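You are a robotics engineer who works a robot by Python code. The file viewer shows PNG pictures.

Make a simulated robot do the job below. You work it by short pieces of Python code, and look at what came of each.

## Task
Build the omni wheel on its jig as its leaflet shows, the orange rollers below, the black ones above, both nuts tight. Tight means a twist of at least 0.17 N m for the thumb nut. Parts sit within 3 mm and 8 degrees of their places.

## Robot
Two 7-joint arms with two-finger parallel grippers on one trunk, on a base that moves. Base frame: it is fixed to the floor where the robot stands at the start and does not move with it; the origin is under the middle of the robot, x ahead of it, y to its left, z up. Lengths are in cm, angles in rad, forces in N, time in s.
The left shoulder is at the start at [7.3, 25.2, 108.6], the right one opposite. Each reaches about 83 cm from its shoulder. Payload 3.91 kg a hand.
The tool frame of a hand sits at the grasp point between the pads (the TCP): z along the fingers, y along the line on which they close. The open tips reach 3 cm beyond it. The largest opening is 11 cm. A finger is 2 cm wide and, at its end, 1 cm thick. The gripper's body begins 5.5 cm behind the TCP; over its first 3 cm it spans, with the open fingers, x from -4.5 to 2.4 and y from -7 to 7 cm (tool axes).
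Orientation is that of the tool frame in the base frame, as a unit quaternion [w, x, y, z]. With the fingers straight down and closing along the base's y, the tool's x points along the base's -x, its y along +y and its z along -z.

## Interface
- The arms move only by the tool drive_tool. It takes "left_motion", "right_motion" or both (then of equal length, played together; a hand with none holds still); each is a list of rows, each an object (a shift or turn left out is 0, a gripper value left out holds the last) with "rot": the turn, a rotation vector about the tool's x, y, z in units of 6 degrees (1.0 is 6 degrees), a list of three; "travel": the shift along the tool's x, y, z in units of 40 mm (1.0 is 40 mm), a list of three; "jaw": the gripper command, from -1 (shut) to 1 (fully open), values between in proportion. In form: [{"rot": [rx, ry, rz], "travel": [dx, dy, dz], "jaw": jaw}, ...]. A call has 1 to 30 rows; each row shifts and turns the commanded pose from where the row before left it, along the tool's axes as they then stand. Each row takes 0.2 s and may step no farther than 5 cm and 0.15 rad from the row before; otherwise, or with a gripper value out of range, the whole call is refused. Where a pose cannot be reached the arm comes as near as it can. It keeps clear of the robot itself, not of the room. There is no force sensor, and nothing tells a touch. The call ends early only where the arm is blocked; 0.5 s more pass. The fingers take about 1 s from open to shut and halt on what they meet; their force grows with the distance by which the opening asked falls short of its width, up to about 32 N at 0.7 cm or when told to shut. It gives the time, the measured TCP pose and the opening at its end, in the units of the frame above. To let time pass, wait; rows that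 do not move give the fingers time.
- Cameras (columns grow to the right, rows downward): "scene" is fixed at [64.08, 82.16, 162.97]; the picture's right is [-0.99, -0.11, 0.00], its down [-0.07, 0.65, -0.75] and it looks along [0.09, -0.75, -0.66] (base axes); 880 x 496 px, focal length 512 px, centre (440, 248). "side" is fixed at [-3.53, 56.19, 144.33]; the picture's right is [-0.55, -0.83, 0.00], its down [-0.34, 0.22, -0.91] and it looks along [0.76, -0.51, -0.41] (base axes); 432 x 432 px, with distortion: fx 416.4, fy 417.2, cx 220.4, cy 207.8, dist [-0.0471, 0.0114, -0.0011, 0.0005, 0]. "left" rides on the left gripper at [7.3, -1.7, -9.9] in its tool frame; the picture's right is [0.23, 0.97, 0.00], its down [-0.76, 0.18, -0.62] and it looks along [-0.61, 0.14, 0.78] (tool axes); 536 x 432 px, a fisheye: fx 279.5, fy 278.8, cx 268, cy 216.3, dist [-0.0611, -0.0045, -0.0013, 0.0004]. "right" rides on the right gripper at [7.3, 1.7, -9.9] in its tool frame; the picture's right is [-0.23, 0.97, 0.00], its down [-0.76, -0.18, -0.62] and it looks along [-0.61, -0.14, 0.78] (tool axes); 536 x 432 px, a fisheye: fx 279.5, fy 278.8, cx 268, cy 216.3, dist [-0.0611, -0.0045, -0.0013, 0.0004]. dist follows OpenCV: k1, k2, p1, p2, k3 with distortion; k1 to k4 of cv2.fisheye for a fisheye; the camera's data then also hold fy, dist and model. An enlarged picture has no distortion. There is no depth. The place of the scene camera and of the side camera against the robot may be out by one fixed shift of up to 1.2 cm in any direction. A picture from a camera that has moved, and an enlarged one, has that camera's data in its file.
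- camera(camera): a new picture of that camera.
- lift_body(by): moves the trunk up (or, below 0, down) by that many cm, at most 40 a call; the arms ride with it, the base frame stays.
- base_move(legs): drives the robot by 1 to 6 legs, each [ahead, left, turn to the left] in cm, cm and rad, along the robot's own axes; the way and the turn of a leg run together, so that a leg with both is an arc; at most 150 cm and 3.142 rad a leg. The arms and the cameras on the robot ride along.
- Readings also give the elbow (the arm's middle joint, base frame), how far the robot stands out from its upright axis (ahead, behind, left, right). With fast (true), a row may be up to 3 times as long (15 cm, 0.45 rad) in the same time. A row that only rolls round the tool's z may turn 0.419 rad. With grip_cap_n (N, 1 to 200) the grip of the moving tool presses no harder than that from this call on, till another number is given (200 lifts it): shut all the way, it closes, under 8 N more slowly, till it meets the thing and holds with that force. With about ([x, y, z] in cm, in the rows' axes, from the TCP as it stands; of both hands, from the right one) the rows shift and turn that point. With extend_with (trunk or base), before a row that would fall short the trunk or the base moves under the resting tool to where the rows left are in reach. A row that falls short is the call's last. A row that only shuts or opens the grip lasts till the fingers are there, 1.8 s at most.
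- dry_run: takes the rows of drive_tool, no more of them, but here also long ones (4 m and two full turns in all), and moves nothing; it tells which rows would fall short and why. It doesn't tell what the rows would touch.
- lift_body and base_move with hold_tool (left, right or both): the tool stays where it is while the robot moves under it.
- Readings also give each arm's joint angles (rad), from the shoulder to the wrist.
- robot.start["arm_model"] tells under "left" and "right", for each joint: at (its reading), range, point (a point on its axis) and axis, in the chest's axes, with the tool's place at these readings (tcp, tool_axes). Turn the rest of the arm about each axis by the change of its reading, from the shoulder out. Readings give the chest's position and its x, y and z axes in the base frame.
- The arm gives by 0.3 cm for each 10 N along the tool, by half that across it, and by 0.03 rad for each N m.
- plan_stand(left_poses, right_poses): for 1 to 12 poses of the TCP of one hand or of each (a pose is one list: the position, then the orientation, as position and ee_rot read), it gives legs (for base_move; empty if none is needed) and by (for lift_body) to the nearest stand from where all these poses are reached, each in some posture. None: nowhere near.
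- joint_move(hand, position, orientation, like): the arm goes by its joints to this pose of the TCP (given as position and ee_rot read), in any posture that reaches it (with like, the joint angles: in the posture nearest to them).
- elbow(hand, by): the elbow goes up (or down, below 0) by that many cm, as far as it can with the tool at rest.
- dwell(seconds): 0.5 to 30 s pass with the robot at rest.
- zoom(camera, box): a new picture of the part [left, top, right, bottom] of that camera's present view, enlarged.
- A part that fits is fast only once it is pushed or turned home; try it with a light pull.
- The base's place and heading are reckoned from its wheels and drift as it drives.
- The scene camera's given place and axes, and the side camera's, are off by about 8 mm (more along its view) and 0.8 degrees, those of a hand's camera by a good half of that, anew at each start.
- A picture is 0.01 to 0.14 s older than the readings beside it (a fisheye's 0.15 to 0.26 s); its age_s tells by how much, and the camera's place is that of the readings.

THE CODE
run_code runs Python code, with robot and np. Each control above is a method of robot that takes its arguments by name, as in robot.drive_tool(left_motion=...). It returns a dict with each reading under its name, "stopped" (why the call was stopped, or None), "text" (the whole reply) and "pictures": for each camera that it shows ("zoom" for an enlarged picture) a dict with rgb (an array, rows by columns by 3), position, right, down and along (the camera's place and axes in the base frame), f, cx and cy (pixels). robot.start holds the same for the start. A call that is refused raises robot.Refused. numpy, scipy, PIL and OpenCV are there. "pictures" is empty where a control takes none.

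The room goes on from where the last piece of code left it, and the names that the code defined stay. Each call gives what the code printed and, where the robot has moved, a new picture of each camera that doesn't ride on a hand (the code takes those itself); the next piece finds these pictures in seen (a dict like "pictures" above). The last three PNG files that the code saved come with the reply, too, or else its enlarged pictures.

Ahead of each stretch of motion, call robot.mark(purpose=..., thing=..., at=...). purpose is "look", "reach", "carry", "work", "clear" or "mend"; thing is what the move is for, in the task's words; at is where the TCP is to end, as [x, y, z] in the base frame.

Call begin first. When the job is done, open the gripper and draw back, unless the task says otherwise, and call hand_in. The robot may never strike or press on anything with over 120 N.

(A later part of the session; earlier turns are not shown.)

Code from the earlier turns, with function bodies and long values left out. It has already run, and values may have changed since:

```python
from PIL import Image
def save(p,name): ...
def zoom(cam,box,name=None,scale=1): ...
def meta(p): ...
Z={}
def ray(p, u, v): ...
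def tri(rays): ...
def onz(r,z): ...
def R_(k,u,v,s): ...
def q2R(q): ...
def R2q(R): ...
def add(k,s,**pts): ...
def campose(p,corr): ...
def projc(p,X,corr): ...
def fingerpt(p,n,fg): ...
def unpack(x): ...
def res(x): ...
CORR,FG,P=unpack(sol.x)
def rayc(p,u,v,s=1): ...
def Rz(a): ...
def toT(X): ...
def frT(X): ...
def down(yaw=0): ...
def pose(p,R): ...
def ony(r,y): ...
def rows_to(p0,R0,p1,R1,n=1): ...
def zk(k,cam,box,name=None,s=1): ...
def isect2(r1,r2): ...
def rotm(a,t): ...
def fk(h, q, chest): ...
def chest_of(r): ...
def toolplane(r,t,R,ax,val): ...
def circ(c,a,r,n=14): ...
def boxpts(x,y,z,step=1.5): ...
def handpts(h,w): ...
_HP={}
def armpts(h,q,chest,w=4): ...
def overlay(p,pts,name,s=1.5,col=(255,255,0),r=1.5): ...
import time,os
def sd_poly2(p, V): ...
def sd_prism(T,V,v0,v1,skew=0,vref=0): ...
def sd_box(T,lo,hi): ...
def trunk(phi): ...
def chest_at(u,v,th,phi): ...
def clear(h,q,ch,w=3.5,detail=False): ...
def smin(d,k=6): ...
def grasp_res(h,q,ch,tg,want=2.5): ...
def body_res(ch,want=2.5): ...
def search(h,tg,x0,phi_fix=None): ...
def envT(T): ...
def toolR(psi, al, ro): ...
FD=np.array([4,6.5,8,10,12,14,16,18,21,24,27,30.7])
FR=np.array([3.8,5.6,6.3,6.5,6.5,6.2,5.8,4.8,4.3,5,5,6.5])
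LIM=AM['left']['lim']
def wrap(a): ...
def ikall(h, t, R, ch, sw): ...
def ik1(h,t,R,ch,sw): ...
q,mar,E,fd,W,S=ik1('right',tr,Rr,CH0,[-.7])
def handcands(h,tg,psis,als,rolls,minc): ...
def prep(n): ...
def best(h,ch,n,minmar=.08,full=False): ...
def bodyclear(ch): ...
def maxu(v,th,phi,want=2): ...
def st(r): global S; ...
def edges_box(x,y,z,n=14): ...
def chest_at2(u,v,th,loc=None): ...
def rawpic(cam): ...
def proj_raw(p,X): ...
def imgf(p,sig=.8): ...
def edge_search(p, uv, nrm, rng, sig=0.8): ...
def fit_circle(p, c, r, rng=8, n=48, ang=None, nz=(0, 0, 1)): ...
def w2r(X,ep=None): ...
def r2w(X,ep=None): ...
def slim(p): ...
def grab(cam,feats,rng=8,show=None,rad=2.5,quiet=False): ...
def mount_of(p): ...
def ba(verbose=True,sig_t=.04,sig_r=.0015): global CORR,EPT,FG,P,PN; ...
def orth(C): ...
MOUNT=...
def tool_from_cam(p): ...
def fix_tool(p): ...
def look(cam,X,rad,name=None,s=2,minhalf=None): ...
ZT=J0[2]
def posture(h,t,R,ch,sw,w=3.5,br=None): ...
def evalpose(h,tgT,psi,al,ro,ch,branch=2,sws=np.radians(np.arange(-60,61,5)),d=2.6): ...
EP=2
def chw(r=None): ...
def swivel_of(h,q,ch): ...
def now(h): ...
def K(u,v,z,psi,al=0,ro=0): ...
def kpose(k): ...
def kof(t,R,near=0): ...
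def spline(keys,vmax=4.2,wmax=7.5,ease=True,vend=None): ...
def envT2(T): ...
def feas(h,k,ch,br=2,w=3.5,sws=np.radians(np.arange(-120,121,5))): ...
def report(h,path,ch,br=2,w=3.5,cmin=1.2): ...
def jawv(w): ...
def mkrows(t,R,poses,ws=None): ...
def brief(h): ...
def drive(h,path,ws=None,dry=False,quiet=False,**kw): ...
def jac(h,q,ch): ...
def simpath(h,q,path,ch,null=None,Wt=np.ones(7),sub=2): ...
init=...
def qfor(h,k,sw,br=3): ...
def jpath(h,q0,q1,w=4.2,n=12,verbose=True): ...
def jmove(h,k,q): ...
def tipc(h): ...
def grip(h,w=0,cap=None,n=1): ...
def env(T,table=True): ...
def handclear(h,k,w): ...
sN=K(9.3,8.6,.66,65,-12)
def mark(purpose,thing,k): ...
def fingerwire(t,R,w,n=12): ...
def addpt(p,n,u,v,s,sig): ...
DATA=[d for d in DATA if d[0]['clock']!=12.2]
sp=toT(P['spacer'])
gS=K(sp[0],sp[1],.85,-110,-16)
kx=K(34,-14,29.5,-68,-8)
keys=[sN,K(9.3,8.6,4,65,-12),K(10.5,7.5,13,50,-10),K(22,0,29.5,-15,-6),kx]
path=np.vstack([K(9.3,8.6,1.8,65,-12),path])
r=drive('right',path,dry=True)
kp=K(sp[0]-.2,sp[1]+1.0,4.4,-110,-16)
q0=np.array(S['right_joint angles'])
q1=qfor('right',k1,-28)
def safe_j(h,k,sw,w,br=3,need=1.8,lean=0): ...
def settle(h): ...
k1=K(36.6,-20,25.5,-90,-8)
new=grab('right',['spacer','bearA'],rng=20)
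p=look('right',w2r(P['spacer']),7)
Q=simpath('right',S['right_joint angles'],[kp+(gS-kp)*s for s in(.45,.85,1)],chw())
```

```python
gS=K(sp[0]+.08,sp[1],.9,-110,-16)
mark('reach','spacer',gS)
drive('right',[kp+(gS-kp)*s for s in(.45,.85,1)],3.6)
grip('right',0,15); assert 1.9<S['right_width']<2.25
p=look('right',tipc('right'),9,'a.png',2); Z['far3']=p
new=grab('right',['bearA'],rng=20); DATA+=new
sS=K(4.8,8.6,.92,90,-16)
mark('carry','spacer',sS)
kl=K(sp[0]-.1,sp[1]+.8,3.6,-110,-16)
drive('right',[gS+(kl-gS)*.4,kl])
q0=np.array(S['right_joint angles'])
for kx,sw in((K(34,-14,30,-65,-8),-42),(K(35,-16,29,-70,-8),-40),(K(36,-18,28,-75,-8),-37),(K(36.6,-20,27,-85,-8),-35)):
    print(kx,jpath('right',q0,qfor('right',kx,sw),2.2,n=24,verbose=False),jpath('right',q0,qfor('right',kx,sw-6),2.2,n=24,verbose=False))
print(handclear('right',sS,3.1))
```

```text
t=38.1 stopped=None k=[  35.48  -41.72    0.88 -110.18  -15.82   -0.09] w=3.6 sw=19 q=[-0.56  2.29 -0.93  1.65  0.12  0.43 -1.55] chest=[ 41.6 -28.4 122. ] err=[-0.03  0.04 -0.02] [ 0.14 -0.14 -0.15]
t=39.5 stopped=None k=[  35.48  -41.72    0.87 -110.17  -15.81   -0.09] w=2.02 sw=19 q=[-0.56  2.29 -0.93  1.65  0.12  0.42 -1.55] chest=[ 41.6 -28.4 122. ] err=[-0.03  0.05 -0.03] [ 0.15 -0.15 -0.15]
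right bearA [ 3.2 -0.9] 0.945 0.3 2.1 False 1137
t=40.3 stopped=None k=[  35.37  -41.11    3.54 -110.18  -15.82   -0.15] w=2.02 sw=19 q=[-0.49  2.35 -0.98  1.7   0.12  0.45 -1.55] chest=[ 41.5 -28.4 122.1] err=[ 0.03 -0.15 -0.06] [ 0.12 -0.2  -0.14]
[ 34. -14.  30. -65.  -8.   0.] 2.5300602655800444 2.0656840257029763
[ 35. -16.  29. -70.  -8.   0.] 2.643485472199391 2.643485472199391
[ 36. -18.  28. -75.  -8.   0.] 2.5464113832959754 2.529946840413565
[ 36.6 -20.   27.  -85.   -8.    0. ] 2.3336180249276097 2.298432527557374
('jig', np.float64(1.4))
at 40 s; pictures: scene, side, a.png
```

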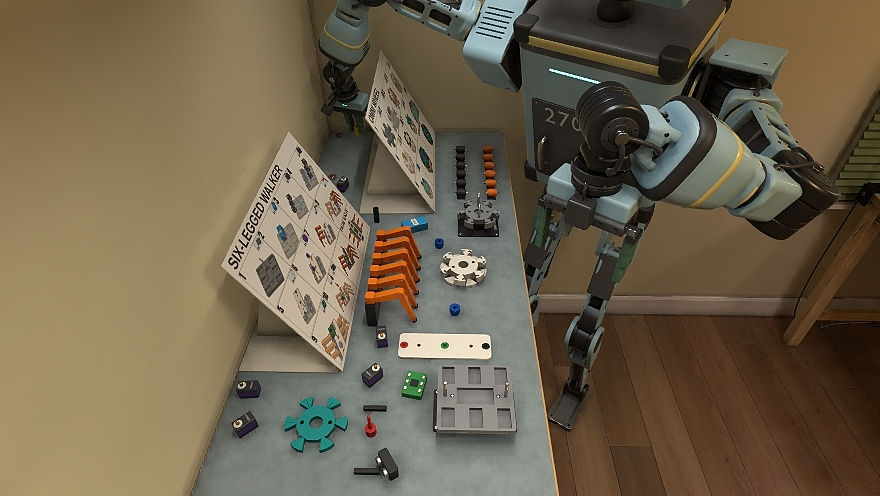

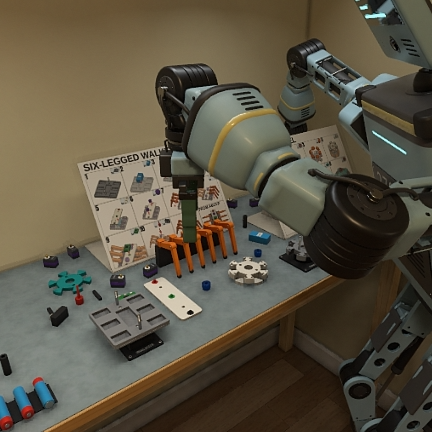

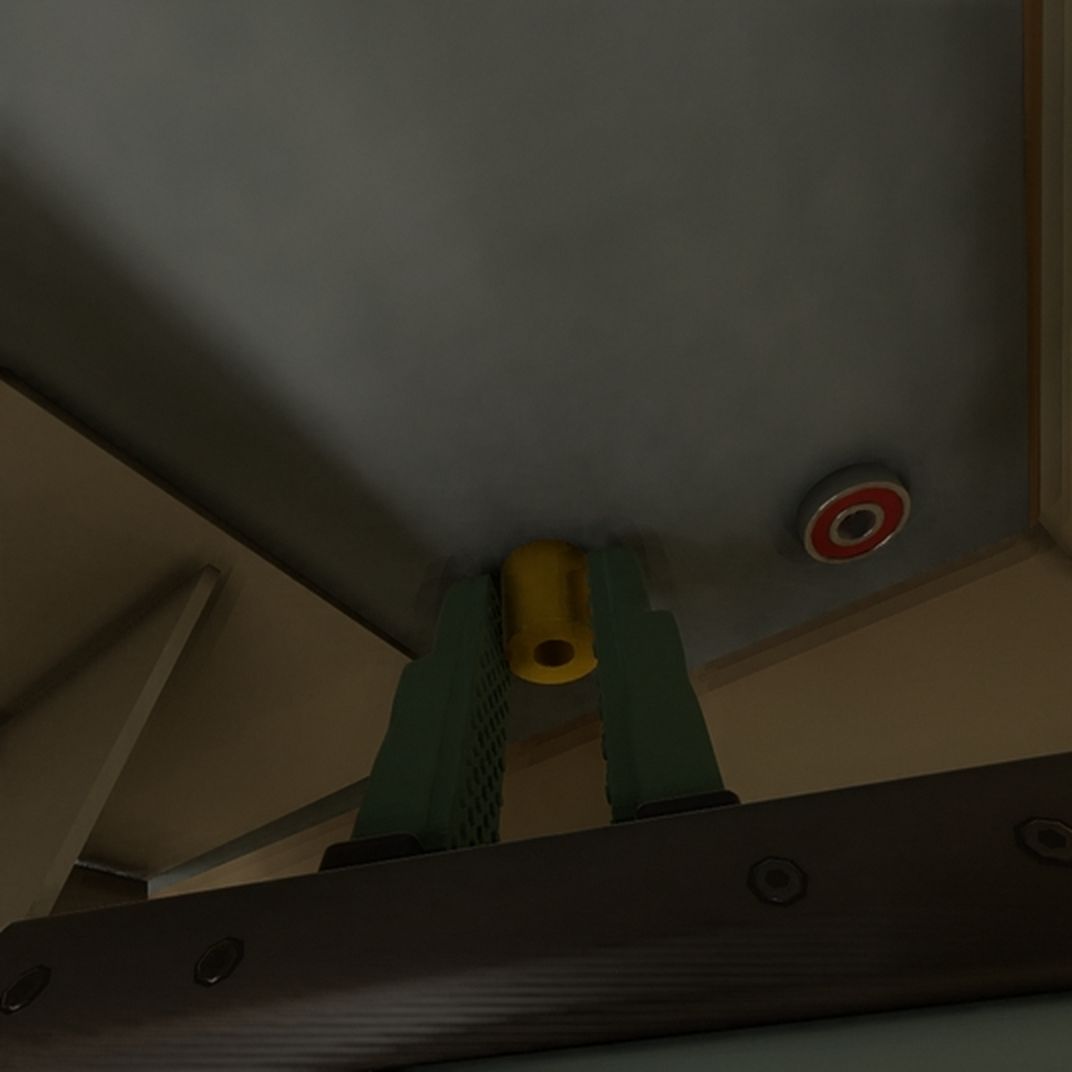

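```python
mark('carry','spacer',sS)
kx=K(35,-16,29,-70,-8)
safe_j('right',kx,-40,2.2)
assert 1.95<S['right_width']<2.1
keys=[kx,K(29,-7,30.5,-40,-7),K(21,1,29.5,-5,-7),K(8,7.5,14,70,-12),K(4.8,8.6,4.5,90,-16),sS]
path=spline(keys); print(len(path),[handclear('right',k,2.2) for k in path]); 
r=drive('right',path,dry=True); assert 'every row' in r['text'] and min(handclear('right',k,2.2)[1] for k in path)>1.1
drive('right',np.vstack([path,path[-1:]]))
print(clear('right',np.array(S['right_joint angles']),chw(),2.2,True))
p=look('right',tipc('right'),7,'a.png',2); look('scene',frT([6,8,3]),8,'b.png',1.5)
```

```text
room 2.6 margin 0.12
t=43.6 stopped=None k=[ 35.04 -16.03  29.   -70.12  -8.09  -0.03] w=2.02 sw=-54 q=[ 0.39  2.27 -0.26  1.85 -1.03  1.38 -0.91] chest=[ 41.6 -28.6 122.3] err=[ 0.04 -0.03  0.  ] [-0.08 -0.06 -0.12]
dq [ 0.067 -0.177  0.102  0.002 -0.17   0.157  0.128]
25 [('back', np.float64(6.1)), ('leaf', np.float64(5.3)), ('leaf', np.float64(4.7)), ('leaf', np.float64(4.2)), ('leaf', np.float64(3.9)), ('leaf', np.float64(3.8)), ('leaf', np.float64(3.9)), ('leaf', np.float64(4.3)), ('leaf', np.float64(5.3)), ('leaf', np.float64(6.4)), ('leaf', np.float64(7.5)), ('leaf', np.float64(8.5)), ('leaf', np.float64(9.3)), ('leaf', np.float64(10.1)), ('leaf', np.float64(10.7)), ('leaf', np.float64(11.2)), ('legs', np.float64(11.3)), ('legs', np.float64(9.4)), ('legs', np.float64(7.7)), ('legs', np.float64(6.4)), ('legs', np.float64(6.0)), ('jig', np.float64(5.3)), ('jig', np.float64(2.9)), ('jig', np.float64(1.8)), ('jig', np.float64(1.4))]
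every row is in reach
t=49.1 stopped=None k=[  4.79   8.6    0.86  90.04 -16.36   0.03] w=2.02 sw=-62 q=[-1.06  2.46  0.77  2.36 -2.29  0.88 -1.86] chest=[ 41.8 -28.2 122. ] err=[-0.01 -0.02 -0.07] [ 0.36 -0.03  0.03]
{'leaf': 4.5, 'legs': 3.8, 'jig': 1.5, 'table': 3.0}
at 49 s; pictures: scene, side, a.png, b.png
```

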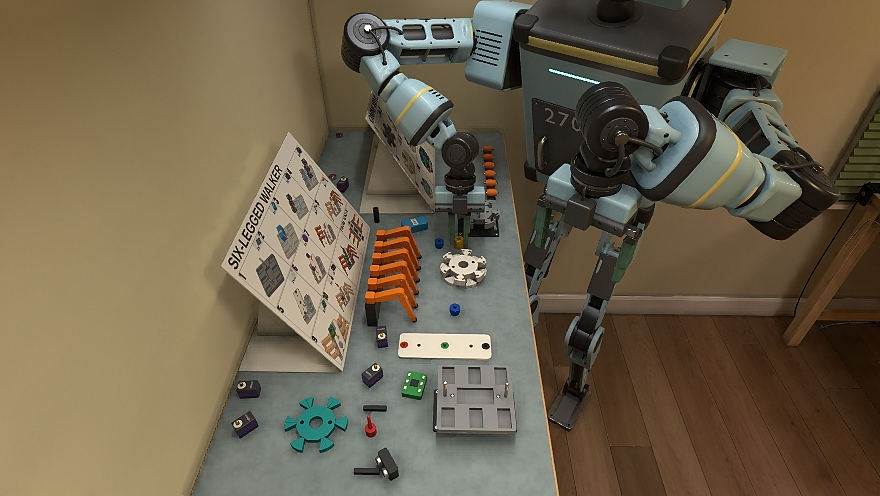

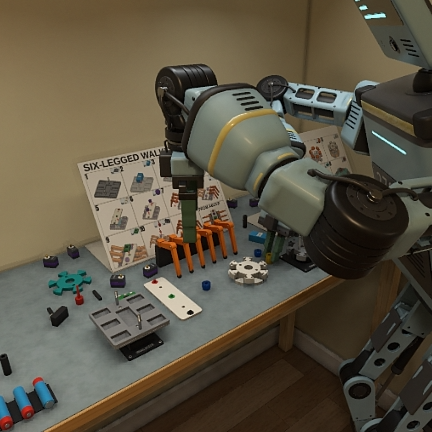

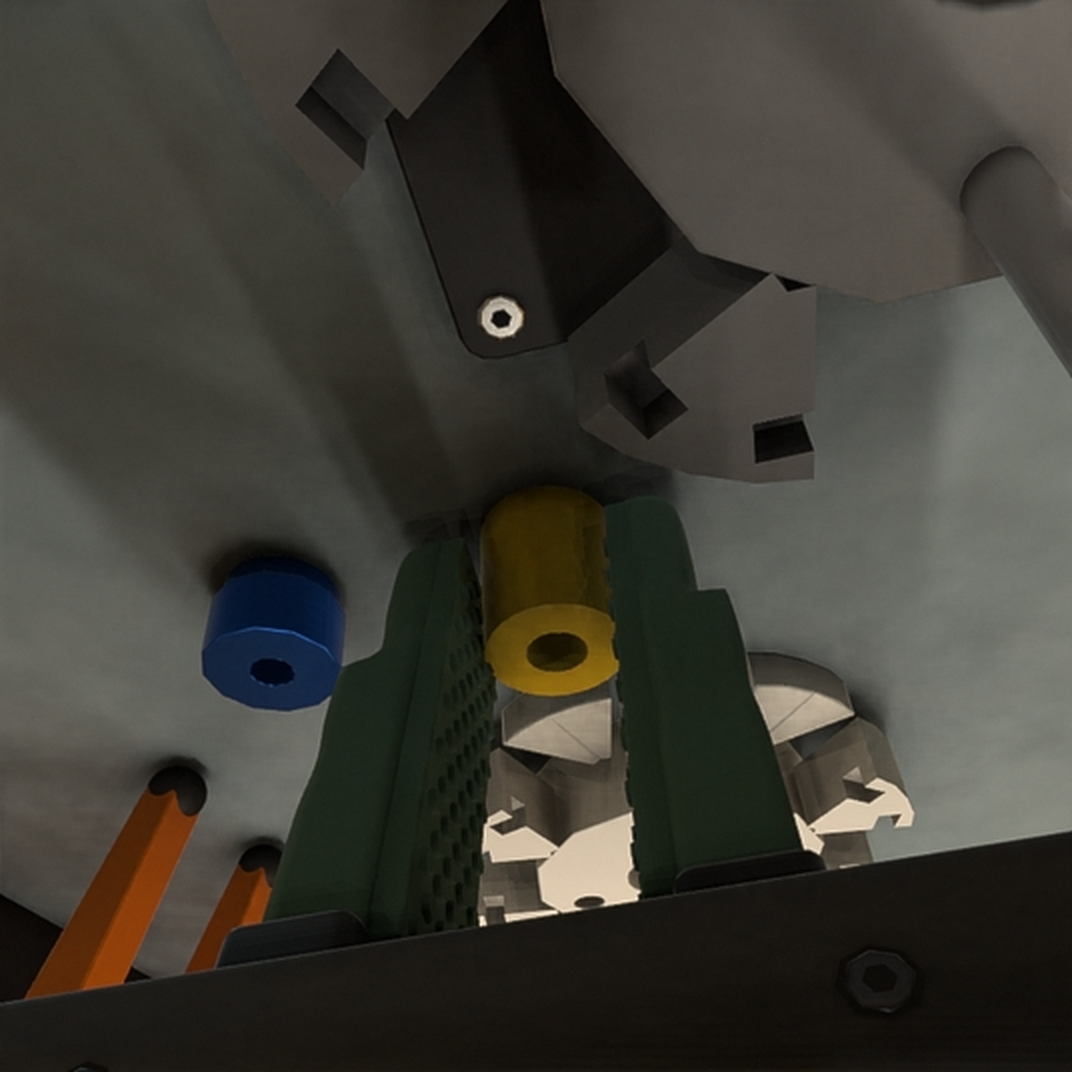

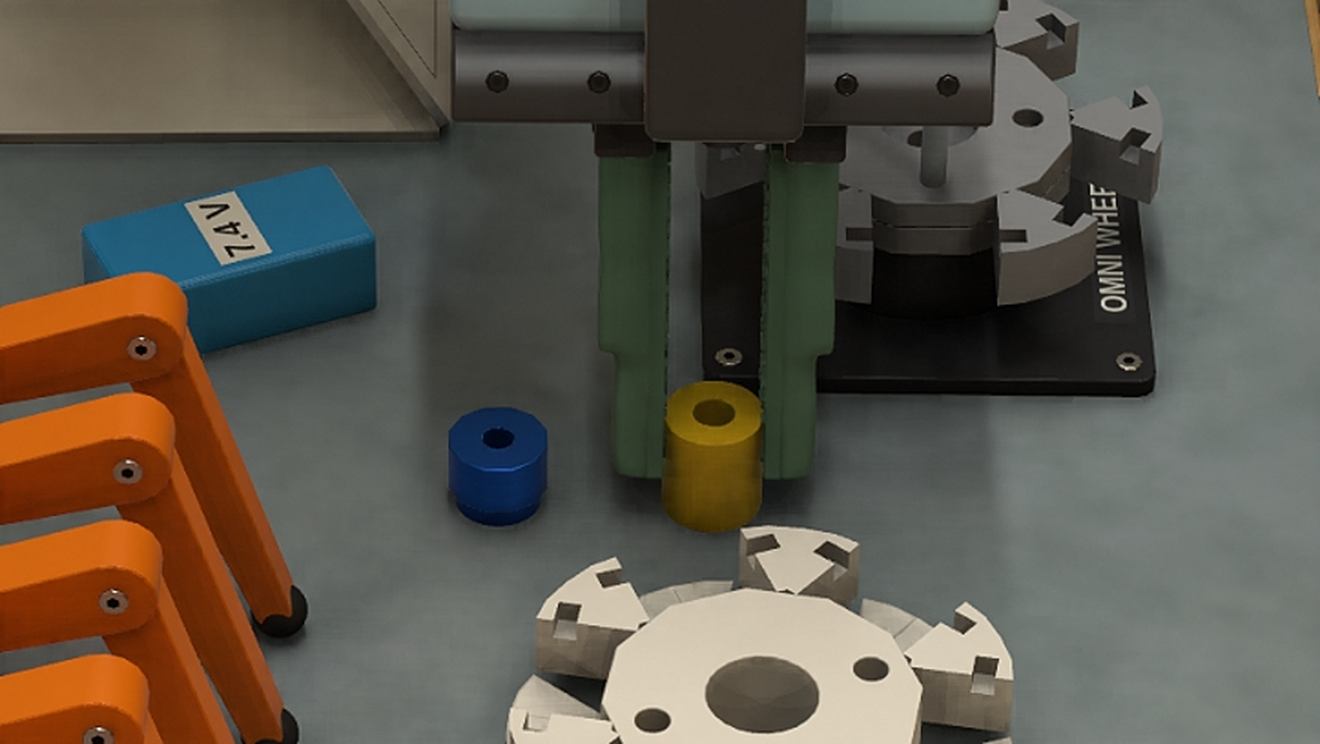

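```python
mark('clear','spacer',K(4.8,8.6,4.5,90,-16))
grip('right',3.1)
new=grab('right',['scrFL','ctr','holeF','holeN','whF'],rng=14); DATA+=new
t,R=now('right'); p=look('scene',t-R[:,2]*7,9,'a.png',1.5); Z['gsc']=p
def rayw(p,u,v,s):
    if isinstance(p,str): p=Z[p]
    o,d=rayc(p,u,v,s)
    if p['cam'] in MOUNT: o2=r2w(o,p.get('ep',EP)); return o2,r2w(o+d,p.get('ep',EP))-o2
    return o,d
im=np.clip(Z['far3']['rgb'].astype(float)*2.6,0,255).astype(np.uint8); Image.fromarray(im[130:400,380:]).resize((156*4,270*4),Image.LANCZOS).save('b.png')
im=np.clip(Z['far1']['rgb'].astype(float)*2.6,0,255).astype(np.uint8); Image.fromarray(im[270:,340:]).resize((196*4,266*4),Image.LANCZOS).save('c.png')
```

```text
t=49.6 stopped=None k=[  4.79   8.54   0.87  90.03 -15.91   0.04] w=3.1 sw=-61 q=[-1.06  2.47  0.77  2.35 -2.28  0.88 -1.86] chest=[ 41.8 -28.2 122. ] err=[-0.01 -0.06 -0.05] [-0.09 -0.04  0.02]
right scrFL [-4.4 -1. ] 0.275 0.42 3.3 False 987
right ctr [-1.3 -1.8] 1.165 0.21 1.5 True 257
right holeF [-4.3 -1. ] 0.334 0.48 0.8 False 532
right holeN [ 0.4 -2.9] 0.34 0.16 2.1 True 303
right whF [-3.3  4.8] 0.35 0.38 2.6 False 1739
at 50 s; pictures: scene, side, a.png, b.png, c.png
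```

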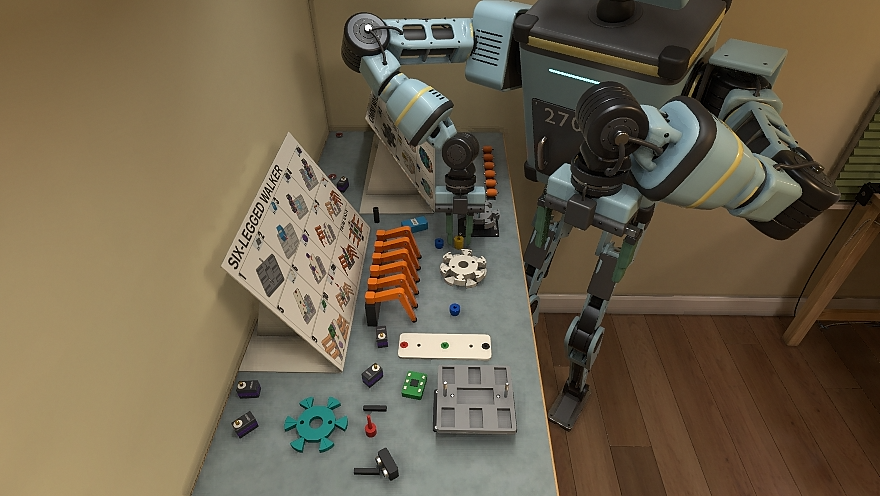

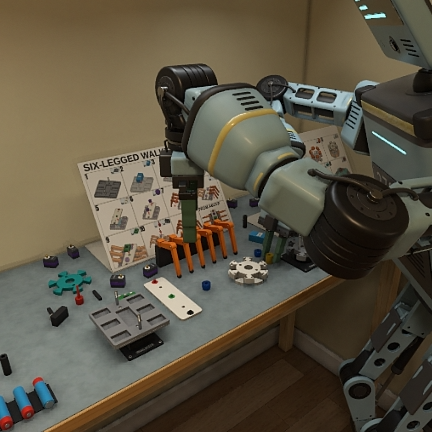

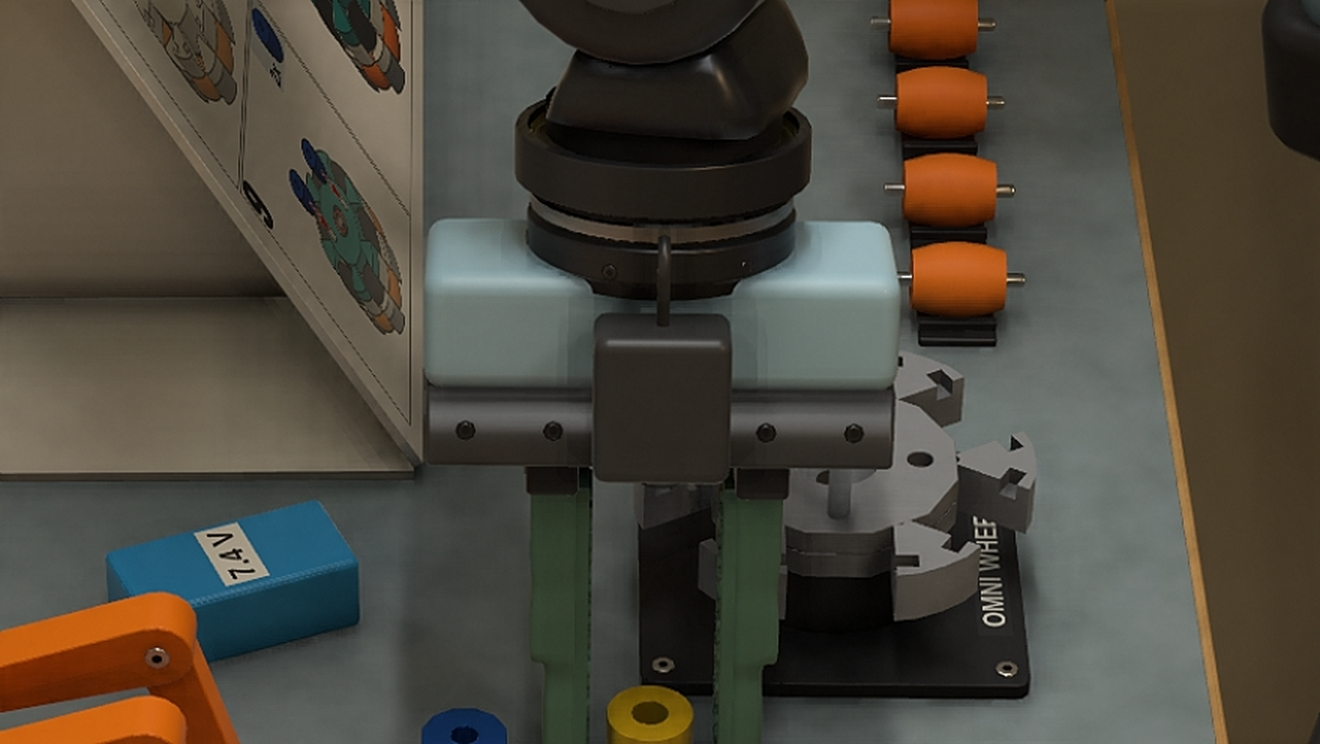

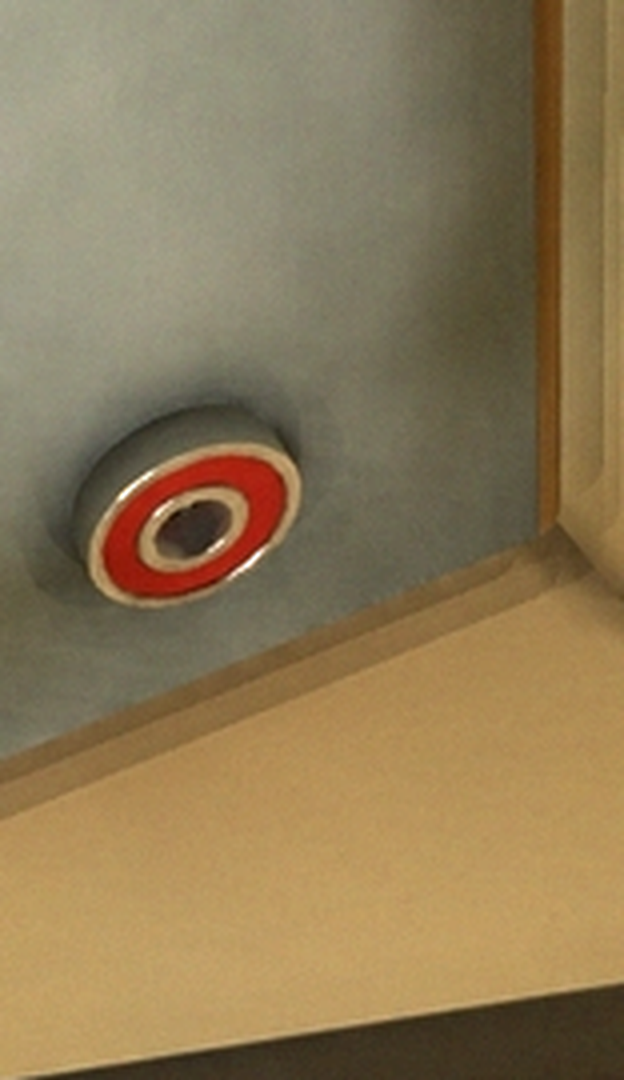

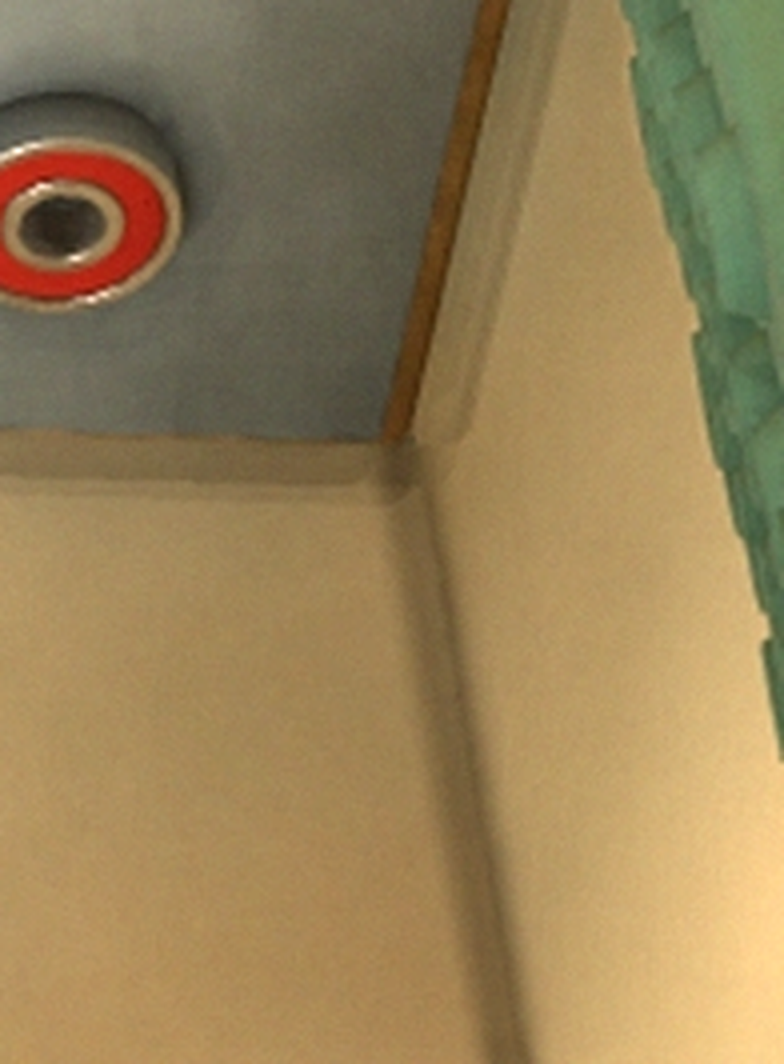

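```python
Z['far3']['ep']=2
r3=rayw('far3',380*4+620,130*4+592,4); r1=[rayw('far1',340*4+a,270*4+b,4) for a,b in((462,700),(522,1050))]
rs=[rayc('sc_cor',602,290,1.5),rayc('sd_cor',502,420,2)]
for a in r1+rs: print(toT(isect2(r3,a))[:2])
for a in r1: print(toT(isect2(a,rs[1]))[:2])
print('table corner',toT(onz(rayw('far3',380*4+557,130*4+528,4),ZT-.1)))
for n,px,x in(('railL',(428,462),-2.3),('railR',(891,467),-2.3),('bodyL',(425,285),-2.3),('bodyR',(899,288),-2.3),('boxL',(595,345),-4.5),('boxR',(731,345),-4.5),('boxBot',(660,480),-4.5),('fingL',(531,640),-1),('fingR',(778,640),-1),('tipL',(544,700),-1),('tipR',(762,700),-1)):
    print(n,toolplane(rayc('gsc',*px,1.5),t,R,0,x))
ba(False,sig_t=.09); print(toT(P['bearA']),toT(P['bearB']))
```

```text
[ 44.555 -44.307]
[ 44.547 -44.285]
[ 46.404 -49.584]
[ 46.338 -49.396]
[ 45.791 -48.748]
[ 45.789 -48.745]
table corner [ 45.565 -47.431  -0.1  ]
railL [-2.3   -5.481 -5.568]
railR [-2.3    5.475 -5.557]
bodyL [-2.3   -5.551 -9.97 ]
bodyR [ -2.3     5.481 -10.005]
boxL [-4.5   -1.592 -9.31 ]
boxR [-4.5    1.524 -9.342]
boxBot [-4.5   -0.036 -6.016]
fingL [-1.    -3.005 -0.47 ]
fingR [-1.     3.008 -0.538]
tipL [-1.    -2.672  1.122]
tipR [-1.     2.665  1.06 ]
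[ 41.779 -44.057   0.563] [ 39.721 -20.137   0.566]
at 50 s; pictures: none, as the robot has not moved
```

```python
def handpts(h,w):
    s=1 if h=='right' else -1
    L=[boxpts((-2.35,2.35),(-5.55,5.55),(-10.6,-5.5),2),boxpts((-4.5,-2.4),(-1.6,1.6),(-10,-5.8),2),boxpts((6.3,9.7),(s*1.9-1.5,s*1.9+1.5),(-12.6,-9.2),1.8),boxpts((3,7),(s*1.4-1,s*1.4+1),(-14.3,-11.3),2)]
    for z in(-12,-14,-16): L.append(circ(np.array([0,0,z]),np.array([0,0,1.]),3.5))
    for sg in(1,-1): L.append(boxpts((-1.1,1.1),sorted((sg*w/2,sg*(w/2+1.5))),(-5.4,.3),2))
    return np.vstack(L),np.vstack([boxpts((-.97,.97),sorted((sg*w/2,sg*(w/2+1.1))),(.3,2.95),1.3) for sg in(1,-1)])
_HP.clear()
ZTAB=-.12   # the table top in my table axes (bearing tops read 0.57)
bA=toT(P['bearA']); ch=chw()
BB=boxpts((-4.5,2.35),(-5.55,5.55),(-8.5,-5.5),4)
def bear_grasp(b,psi,al,ro,w=3.1,off=0.,gap=.1):
    R=toolR(*np.radians([psi,al,ro]))
    cs=np.array([[x,sg*y,-.05-dz] for x in(-.93,.93) for sg in(1,-1) for y,dz in((w/2+.08,0),(w/2+.65,0),(w/2+1.05,.3))])@R.T
    z=ZTAB+gap-cs[:,2].min()
    c=np.array([b[0],b[1],z])-np.r_[(R@[off,0,0])[:2],0]+np.r_[(R[:,2]/-R[2,2]*(ZTAB+.5-z))[:2],0]
    hi=max((c+R@[off,sg*1.1,-.05])[2] for sg in(1,-1))-ZTAB
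    return K(*c,psi,al,ro),.7-hi
rows=[]
for psi in range(-52,11,4):
    for al in np.arange(-26,-3,2.):
        for ro in(0,2,4,6):
            k,ov=bear_grasp(bA,psi,al,ro,off=.2)
            if ov<.18: continue
            t,R=kpose(k); T=toT(np.vstack(handpts('right',3.1))@R.T+t); cb,cr=(46.3-T[:,0]).min(),(T[:,1]+49.35).min()
            if min(cb,cr)<.3: continue
            T2=toT(BB@R.T+t); cbb=min((46.3-T2[:,0]).min(),(T2[:,1]+49.35).min())
            q,mar,E,fd,W,Sh=ik1('right',t,R,ch,np.radians(np.arange(-10,46,2.5)))
            cf=(envT(toT(W[:,None,:]+fd[:,None,:]*FD[None,:,None]))-FR).min(1); ok=mar[:,2:].max(1)>.1
            i=np.where(ok,cf,-9).argmax(); sws=np.arange(-10,46,2.5)[ok&(cf>.3)]
            rows.append((min(cb,cr,cf[i]),psi,al,ro,ov,cb,cr,cbb,cf[i],-10+2.5*i,*(sws[[0,-1]] if len(sws) else (0,0)),*q[i,3,4:]))
rows=np.array(rows)
for ro in(0,2,4,6):
    rr=rows[rows[:,3]==ro]; print(rr[np.argsort(-rr[:,0])][:6].round(2))
```

```text
[[  1.07 -40.   -18.     0.     0.37   1.07   1.14  -0.5    1.27  30.    -5.    45.     1.37   0.34   2.37]
 [  1.   -44.   -20.     0.     0.35   1.     1.62  -0.45   1.11  30.    -2.5   45.     1.44   0.29   2.39]
 [  0.92 -48.   -22.     0.     0.33   0.92   2.16  -0.42   0.99  30.     0.    45.     1.5    0.24   2.41]
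 [  0.89 -36.   -18.     0.     0.37   1.38   0.89  -0.31   1.09  30.     0.    45.     1.43   0.36   2.24]
 [  0.89 -40.   -20.     0.     0.35   1.31   1.34  -0.24   0.89  30.     2.5   45.     1.52   0.31   2.23]
 [  0.83 -40.   -16.     0.     0.4    0.83   0.94  -0.75   1.65  32.5  -10.    45.     1.3    0.41   2.46]]
[[  1.18 -36.   -18.     2.     0.26   1.18   1.18  -0.48   1.4   30.    -7.5   45.     1.34   0.33   2.35]
 [  1.09 -40.   -20.     2.     0.24   1.09   1.63  -0.46   1.22  30.    -5.    45.     1.4    0.28   2.36]
 [  0.99 -44.   -22.     2.     0.22   0.99   2.13  -0.44   1.09  27.5   -2.5   45.     1.42   0.2    2.4 ]
 [  0.99 -36.   -20.     2.     0.24   1.43   1.37  -0.21   0.99  30.     0.    45.     1.49   0.3    2.2 ]
 [  0.96 -32.   -18.     2.     0.26   1.52   0.96  -0.21   1.2   30.    -5.    45.     1.4    0.35   2.21]
 [  0.93 -36.   -16.     2.     0.29   0.93   0.99  -0.74   1.8   32.5  -10.    45.     1.26   0.4    2.44]]
[[  0.82 -32.   -14.     4.     0.2    0.82   0.91  -0.95   2.32  32.5  -10.    45.     1.13   0.42   2.5 ]
 [  0.76 -28.   -14.     4.     0.2    1.17   0.76  -0.67   2.14  32.5  -10.    45.     1.18   0.43   2.38]
 [  0.63 -24.   -14.     4.     0.2    1.36   0.63  -0.36   1.98  32.5  -10.    45.     1.23   0.44   2.26]
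 [  0.61 -28.   -12.     4.     0.22   0.91   0.61  -0.95   2.57  32.5  -10.    45.     1.08   0.47   2.47]
 [  0.57 -32.   -12.     4.     0.22   0.57   0.74  -1.21   2.73  32.5  -10.    45.     1.04   0.46   2.58]
 [  0.52 -20.   -14.     4.     0.2    1.43   0.52  -0.19   1.82  32.5  -10.    45.     1.27   0.45   2.15]]
[[  0.65   0.    -6.     6.     0.18   0.73   0.65   0.65   3.17  25.   -10.    45.     0.79   0.5    2.19]
 [  0.55  -4.    -6.     6.     0.18   0.57   0.55   0.22   3.18  20.   -10.    45.     0.61   0.46   2.38]
 [  0.45   4.    -6.     6.     0.18   0.73   0.45   0.45   3.12  32.5  -10.    45.     1.     0.57   1.98]
 [  0.42   0.    -4.     6.     0.2    0.42   0.65   0.37   3.14   5.   -10.    45.     0.03   0.45   2.74]
 [  0.42  -8.    -6.     6.     0.18   0.42   0.47  -0.2    3.19  15.   -10.    45.     0.41   0.43   2.6 ]
 [  0.41   4.    -4.     6.     0.2    0.41   0.46   0.14   3.16  10.   -10.    45.     0.24   0.45   2.51]]
at 50 s; pictures: none, as the robot has not moved
```

```python
for psi,al,ro in((-40,-17,1),(-44,-19,0),(-48,-22,0),(-36,-16,2)):
    k,ov=bear_grasp(bA,psi,al,ro,off=.15); print(k.round(2),round(ov,2))
    for dk in([0,0,0],[-.3,1,3],[-.6,2.5,7]):
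        kk=k+np.r_[dk,0,0,0]; q,mar,cf,c,sw=feas('right',kk,ch,3,3.1,sws=np.radians(np.arange(-20,31,5.)))
        print('  ',dk,'hand',round(c,2),*[f"| {s:.0f}: {f:.1f} {m:.2f} ({a[4]:.1f},{a[5]:.2f},{a[6]:.1f})" for s,f,m,a in zip(sw,cf,mar,q) if -16<s<21])
```

```text
[ 41.92 -44.18   0.24 -40.   -17.     1.  ] 0.32
   [0, 0, 0] hand 0.88 | -15: 0.1 0.57 (-1.2,0.34,-1.8) | -10: 0.5 0.54 (-1.1,0.28,-1.9) | -5: 0.7 0.52 (-0.9,0.22,-2.0) | 0: 1.0 0.49 (-0.6,0.18,-2.2) | 5: 1.2 0.40 (-0.2,0.15,-2.6) | 10: 1.3 -0.03 (0.3,0.15,-3.0) | 15: 1.5 0.09 (0.7,0.18,2.9) | 20: 1.5 0.31 (0.9,0.23,2.7)
   [-0.3, 1, 3] hand 1.18 | -15: 1.5 0.48 (-1.2,0.36,-1.8) | -10: 1.7 0.46 (-1.1,0.30,-1.9) | -5: 1.9 0.43 (-0.9,0.24,-2.0) | 0: 2.1 0.40 (-0.6,0.20,-2.3) | 5: 2.2 0.37 (-0.2,0.17,-2.6) | 10: 2.4 0.01 (0.2,0.17,-3.0) | 15: 2.4 0.04 (0.6,0.20,3.0) | 20: 2.5 0.25 (0.9,0.25,2.7)
   [-0.6, 2.5, 7] hand 1.48 | -15: 4.1 0.37 (-1.1,0.39,-1.8) | -10: 4.3 0.35 (-1.0,0.33,-1.9) | -5: 4.5 0.32 (-0.8,0.28,-2.1) | 0: 4.6 0.29 (-0.5,0.24,-2.3) | 5: 4.7 0.26 (-0.2,0.21,-2.6) | 10: 4.8 0.08 (0.2,0.22,-2.9) | 15: 4.8 -0.07 (0.5,0.24,3.1) | 20: 4.7 0.14 (0.8,0.28,2.9)
[ 41.92 -44.19   0.24 -44.   -19.     0.  ] 0.35
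   [0, 0, 0] hand 0.92 | -15: -0.2 0.56 (-1.4,0.33,-1.5) | -10: 0.1 0.54 (-1.3,0.27,-1.6) | -5: 0.4 0.51 (-1.2,0.21,-1.7) | 0: 0.7 0.48 (-0.9,0.15,-1.9) | 5: 0.9 0.45 (-0.5,0.11,-2.3) | 10: 1.0 0.10 (0.2,0.10,-2.9) | 15: 1.1 0.12 (0.8,0.13,2.9) | 20: 1.2 0.35 (1.1,0.18,2.6)
   [-0.3, 1, 3] hand 1.22 | -15: 1.1 0.48 (-1.4,0.35,-1.6) | -10: 1.4 0.45 (-1.2,0.29,-1.6) | -5: 1.6 0.43 (-1.1,0.22,-1.7) | 0: 1.7 0.40 (-0.8,0.17,-1.9) | 5: 1.9 0.37 (-0.4,0.13,-2.3) | 10: 2.0 0.15 (0.2,0.12,-2.9) | 15: 2.1 0.03 (0.7,0.15,3.0) | 20: 2.1 0.27 (1.0,0.20,2.7)
   [-0.6, 2.5, 7] hand 1.52 | -15: 3.8 0.37 (-1.3,0.38,-1.6) | -10: 4.0 0.34 (-1.1,0.32,-1.7) | -5: 4.2 0.31 (-1.0,0.26,-1.8) | 0: 4.3 0.28 (-0.7,0.21,-2.0) | 5: 4.4 0.25 (-0.3,0.17,-2.4) | 10: 4.4 0.22 (0.1,0.16,-2.8) | 15: 4.4 -0.12 (0.6,0.19,3.1) | 20: 4.4 0.14 (0.9,0.23,2.9)
[ 41.9  -44.19   0.28 -48.   -22.     0.  ] 0.31
   [0, 0, 0] hand 0.95 | -15: -0.4 0.56 (-1.6,0.37,-1.3) | -10: -0.1 0.53 (-1.6,0.30,-1.3) | -5: 0.2 0.50 (-1.5,0.24,-1.3) | 0: 0.4 0.47 (-1.4,0.17,-1.3) | 5: 0.6 0.44 (-1.2,0.11,-1.4) | 10: 0.7 0.40 (-0.7,0.05,-1.9) | 15: 0.9 0.01 (0.7,0.05,3.0) | 20: 0.9 0.33 (1.2,0.11,2.6)
   [-0.3, 1, 3] hand 1.25 | -15: 0.8 0.48 (-1.6,0.39,-1.3) | -10: 1.0 0.45 (-1.5,0.32,-1.3) | -5: 1.3 0.42 (-1.4,0.25,-1.3) | 0: 1.4 0.39 (-1.3,0.18,-1.4) | 5: 1.6 0.35 (-1.1,0.12,-1.6) | 10: 1.7 0.32 (-0.5,0.07,-2.1) | 15: 1.7 -0.10 (0.6,0.07,-3.1) | 20: 1.8 0.25 (1.1,0.12,2.7)
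   [-0.6, 2.5, 7] hand 1.55 | -15: 3.5 0.36 (-1.4,0.41,-1.4) | -10: 3.7 0.33 (-1.4,0.34,-1.4) | -5: 3.8 0.30 (-1.3,0.27,-1.5) | 0: 3.9 0.27 (-1.1,0.21,-1.6) | 5: 4.0 0.24 (-0.8,0.15,-1.8) | 10: 4.0 0.21 (-0.3,0.11,-2.3) | 15: 4.1 0.11 (0.4,0.11,-2.9) | 20: 4.0 0.05 (0.9,0.16,3.0)
[ 41.92 -44.17   0.26 -36.   -16.     2.  ] 0.27
   [0, 0, 0] hand 0.97 | -15: 0.3 0.57 (-1.2,0.34,-1.9) | -10: 0.6 0.55 (-1.0,0.29,-2.0) | -5: 0.9 0.52 (-0.8,0.24,-2.2) | 0: 1.1 0.49 (-0.5,0.20,-2.4) | 5: 1.3 0.26 (-0.1,0.17,-2.7) | 10: 1.5 -0.11 (0.3,0.18,-3.1) | 15: 1.6 0.13 (0.6,0.21,2.9) | 20: 1.7 0.33 (0.9,0.25,2.7)
   [-0.3, 1, 3] hand 1.27 | -15: 1.6 0.48 (-1.1,0.36,-1.9) | -10: 1.9 0.46 (-1.0,0.31,-2.0) | -5: 2.1 0.43 (-0.8,0.25,-2.2) | 0: 2.3 0.40 (-0.5,0.22,-2.4) | 5: 2.4 0.26 (-0.1,0.20,-2.7) | 10: 2.5 -0.08 (0.3,0.20,-3.1) | 15: 2.6 0.08 (0.6,0.23,2.9) | 20: 2.7 0.28 (0.9,0.27,2.7)
   [-0.6, 2.5, 7] hand 1.57 | -15: 4.3 0.37 (-1.1,0.40,-2.0) | -10: 4.5 0.35 (-0.9,0.34,-2.1) | -5: 4.6 0.32 (-0.7,0.29,-2.2) | 0: 4.8 0.29 (-0.4,0.26,-2.5) | 5: 4.9 0.26 (-0.1,0.24,-2.7) | 10: 4.9 -0.01 (0.2,0.24,-3.0) | 15: 4.9 -0.01 (0.5,0.27,3.0) | 20: 4.9 0.18 (0.8,0.31,2.8)
at 50 s; pictures: none, as the robot has not moved
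```

```python
gA,ov=bear_grasp(bA,-40,-17,1,off=.15)
kp=gA+np.r_[-1.0,3,7,0,0,0]; qp=qfor('right',kp,3)
for k1,s1 in((K(36.6,-20,25.5,-60,-10),-33),(K(38,-20,26,-50,-12),-33),(K(38.5,-24,24,-45,-14),-28),(K(39,-24,24,-45,-8),-28)):
    print(k1,[round(jpath('right',qfor('right',k1,s1+d),qfor('right',kp,3+d2),3.3,n=24,verbose=False),1) for d,d2 in((0,0),(-8,0),(-15,0),(0,-8),(-8,-8))],qfor('right',k1,s1))
keys=[sS,K(4.8,8.6,4.5,90,-16),K(8,7.5,14,70,-12),K(19,2,29.5,5,-7),K(28,-6,30.5,-32,-8)]
path=spline(keys,ease='out'); path=np.vstack([K(4.8,8.6,2,90,-16),path])
r=drive('right',path,dry=True); assert 'every row' in r['text']
mark('reach','bearing',gA)
drive('right',path,[None]*4+[3.4]*(len(path)-4))
q0=np.array(S['right_joint angles'])
for k1,s1 in((K(36.6,-20,25.5,-60,-10),-33),(K(38,-20,26,-50,-12),-33),(K(38,-18,28,-50,-12),-37),(K(38.5,-24,24,-45,-14),-28)): print(k1,jpath('right',q0,qfor('right',k1,s1),3.4,n=24,verbose=False),jpath('right',q0,qfor('right',k1,s1-12),3.4,n=24,verbose=False))
```

```text
[ 36.6 -20.   25.5 -60.  -10.    0. ] [np.float64(1.5), np.float64(1.8), np.float64(1.9), np.float64(0.9), np.float64(1.2)] [ 0.314  2.49  -0.538  1.898 -0.876  1.038 -1.292]
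[ 38. -20.  26. -50. -12.   0.] [np.float64(1.3), np.float64(1.7), np.float64(1.9), np.float64(0.7), np.float64(1.0)] [ 0.306  2.489 -0.527  1.879 -0.915  1.024 -1.448]
[ 38.5 -24.   24.  -45.  -14.    0. ] [np.float64(1.6), np.float64(1.9), np.float64(1.9), np.float64(1.2), np.float64(1.4)] [ 0.315  2.523 -0.679  1.925 -0.933  0.877 -1.595]
[ 39. -24.  24. -45.  -8.   0.] [np.float64(1.1), np.float64(1.4), np.float64(1.7), np.float64(0.6), np.float64(0.8)] [ 0.305  2.497 -0.705  1.837 -0.77   0.912 -1.764]
every row is in reach
t=54.0 stopped=None k=[ 28.27  -5.98  30.43 -32.02  -8.05  -0.3 ] w=3.4 sw=-84 q=[-0.09  1.91  0.71  2.01 -1.29  1.76 -1.03] chest=[ 41.6 -28.5 122.2] err=[ 0.26  0.   -0.07] [ 0.22 -0.2   0.03]
[ 36.6 -20.   25.5 -60.  -10.    0. ] 0.07317735302079792 1.3810475906535564
[ 38. -20.  26. -50. -12.   0.] 0.535433403158157 1.829561595424958
[ 38. -18.  28. -50. -12.   0.] 1.4191960271749455 2.595688449868138
[ 38.5 -24.   24.  -45.  -14.    0. ] 0.1658180503594847 1.3359950067477322
at 54 s; pictures: scene, side
```

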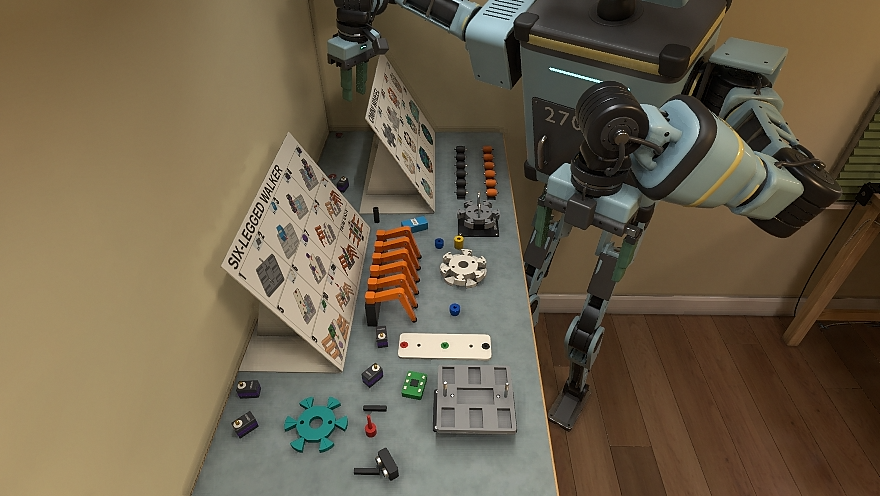

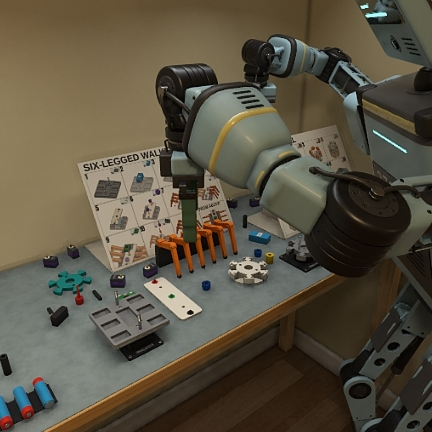

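```python
def jc(q0,q1,w=3.4,n=10):
    out=9
    for s in np.linspace(0,1,n+1):
        a=armpts('right',q0+(q1-q0)*s,ch,w); out=min(out,envT(toT(np.vstack([a['body'],a['fore'],a['upper'][::2],a['tips']]))).min())
    return out
def qf(k,sw):
    t,R=kpose(k); q,mar,*_=ik1('right',t,R,ch,np.radians([sw])); return q[0,3],mar[0,3]
ch=chw()
def score(x):
    k1=x[:6]; kp=gA+np.r_[x[7],x[8],7,0,0,0]; qa,m=qf(k1,x[6]); qb,_=qf(k1,x[6]-10); qp,m2=qf(kp,3); qp2,_=qf(kp,-7)
    return min(jc(q0,qa),jc(qa,qp),jc(qa,qp2)+.3,jc(qb,qp))+min(0,m-.1)*10-.05*max(0,x[8]-3)+min(0,x[7]+2)*.5
def climb(score,x,step,n=120):
    rng=np.random.default_rng(1); b=score(x)
    for i in range(n):
        y=x+step*rng.normal(size=len(x))*(rng.random(len(x))<.5); s=score(y)
        if s>b: x,b=y,s
    return x,b
t0=time.time(); x,b=climb(score,np.array([38,-18,29,-55,-12,0,-40,-1.5,3.]),np.array([.8,2,1,6,3,2,3,.4,1]),160); print(x.round(1),b,time.time()-t0)
k1=x[:6]; kp=gA+np.r_[x[7],x[8],7,0,0,0]
jpath('right',q0,qfor('right',k1,x[6]),3.4,n=6); jpath('right',qfor('right',k1,x[6]),qfor('right',kp,3),3.4,n=10)
```

```text
[ 35.9 -19.1  27.3 -39.4  -9.3   2.1 -52.1  -1.7   2.1] 2.3226398675460684 71.71251130104065
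0.0 [ 28.3  -5.9  30.5 -32.   -8.   -0.3] leaf 3.9 sw -84
0.17 [ 28.9  -6.3  29.4 -30.2  -8.2   1.8] leaf 2.9 sw -78
0.33 [ 29.9  -7.4  28.4 -29.7  -8.3   3.4] leaf 2.5 sw -72
0.5 [ 31.2  -9.2  27.7 -30.5  -8.5   4.3] leaf 2.9 sw -66
0.67 [ 32.7 -11.8  27.3 -32.5  -8.7   4.4] leaf 4.0 sw -61
0.83 [ 34.4 -15.1  27.2 -35.5  -9.    3.7] leaf 5.3 sw -56
1.0 [ 35.9 -19.1  27.3 -39.4  -9.3   2.1] right 4.4 sw -52
0.0 [ 35.9 -19.1  27.3 -39.4  -9.3   2.1] right 4.4 sw -52
0.1 [ 35.8 -19.2  24.  -37.8  -4.8   2.6] right 5.1 sw -48
0.2 [ 35.8 -19.7  20.9 -37.1  -1.3   2.4] leaf 5.1 sw -43
0.3 [ 36.  -20.7  18.  -37.1   1.1   1.8] leaf 4.2 sw -38
0.4 [ 36.3 -22.1  15.4 -37.4   2.3   0.8] leaf 3.2 sw -33
0.5 [ 36.8 -24.   13.  -38.1   2.2  -0.1] leaf 3.1 sw -28
0.6 [ 37.4 -26.5  10.9 -39.    0.8  -0.9] leaf 3.4 sw -22
0.7 [ 38.1 -29.6   9.2 -39.8  -1.9  -1.4] back 3.2 sw -16
0.8 [ 38.9 -33.3   7.9 -40.4  -5.9  -1.4] back 2.9 sw -10
0.9 [ 39.6 -37.5   7.2 -40.5 -11.   -0.7] back 2.7 sw -4
1.0 [ 40.2 -42.1   7.3 -40.  -17.    1. ] back 2.6 sw 3
at 54 s; pictures: none, as the robot has not moved
```

```python
mark('reach','bearing',gA)
safe_j('right',k1,x[6],3.4)
safe_j('right',kp,4,3.4,need=1.5)
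print(clear('right',np.array(S['right_joint angles']),chw(),3.4,True))
new=grab('right',['bearA'],rng=20)
p=look('right',w2r(P['bearA']),8); im=p['rgb'].copy(); p['rgb']=np.clip(im*1.8,0,255).astype(np.uint8); overlay(p,w2r(np.array([P['bearA']])),'a.png',2,r=2)
zk('t1','scene',[290,30,430,170],'b.png',1.5)
keys=[kp,gA+np.r_[-.5,.5,3,0,0,0],gA+np.r_[-.1,.1,1.2,0,0,0],gA]
path=spline(keys,vmax=1.8); print(path)
Q=simpath('right',S['right_joint angles'],path,chw())
for q in Q: print(q.round(2),round(np.degrees(swivel_of('right',q,chw()))),clear('right',q,chw(),3.3,True))
drive('right',path,dry=True)
```

```text
room 2.5 margin 0.28
t=56.8 stopped=None k=[ 35.87 -18.98  27.17 -39.27  -9.14   2.37] w=3.4 sw=-54 q=[ 0.5   2.27 -0.4   1.91 -1.11  1.31 -1.46] chest=[ 41.8 -28.4 122. ] err=[ 0.01  0.08 -0.1 ] [-0.09  0.25  0.09]
dq [ 0.017 -0.02   0.006 -0.002 -0.015  0.027  0.005]
room 2.6 margin 0.26
t=59.1 stopped=None k=[ 40.21 -42.23   7.22 -40.09 -17.13   1.08] w=3.4 sw=4 q=[-0.12  2.31 -1.12  1.78 -0.25  0.19 -2.54] chest=[ 41.6 -28.5 122.3] err=[ 0.02 -0.1  -0.02] [-0.14 -0.05 -0.11]
dq [-0.013 -0.001  0.007 -0.006  0.013 -0.001 -0.006]
{'back': 2.6, 'right': 3.3, 'leaf': 4.6}
right bearA [-9.1 10.2] 1.002 0.78 1.3 False 1618
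[[ 40.442 -42.467   6.549 -40.    -17.      1.   ]
 [ 40.936 -43.111   5.007 -40.    -17.      1.   ]
 [ 41.378 -43.633   3.404 -40.    -17.      1.   ]
 [ 41.774 -44.034   1.755 -40.    -17.      1.   ]
 [ 41.895 -44.154   0.689 -40.    -17.      1.   ]
 [ 41.92  -44.179   0.241 -40.    -17.      1.   ]]
[-0.13  2.28 -1.12  1.75 -0.25  0.19 -2.54] 4 {'back': 2.4, 'right': 2.9, 'leaf': 4.3}
[-0.16  2.23 -1.1   1.71 -0.26  0.18 -2.55] 4 {'back': 1.9, 'right': 2.2, 'leaf': 3.2}
[-0.19  2.18 -1.08  1.66 -0.26  0.17 -2.55] 4 {'back': 1.4, 'right': 1.7, 'leaf': 2.1, 'table': 5.6}
[-0.23  2.14 -1.04  1.62 -0.27  0.17 -2.54] 4 {'back': 1.0, 'right': 1.3, 'leaf': 1.6, 'table': 4.0}
[-0.26  2.11 -1.02  1.59 -0.27  0.16 -2.54] 4 {'back': 0.9, 'right': 1.2, 'leaf': 1.0, 'table': 2.9}
[-0.28  2.1  -1.    1.59 -0.27  0.16 -2.53] 4 {'back': 0.9, 'right': 1.2, 'leaf': 0.9, 'table': 2.4}
every row is in reach
at 59 s; pictures: scene, side, a.png, b.png
```

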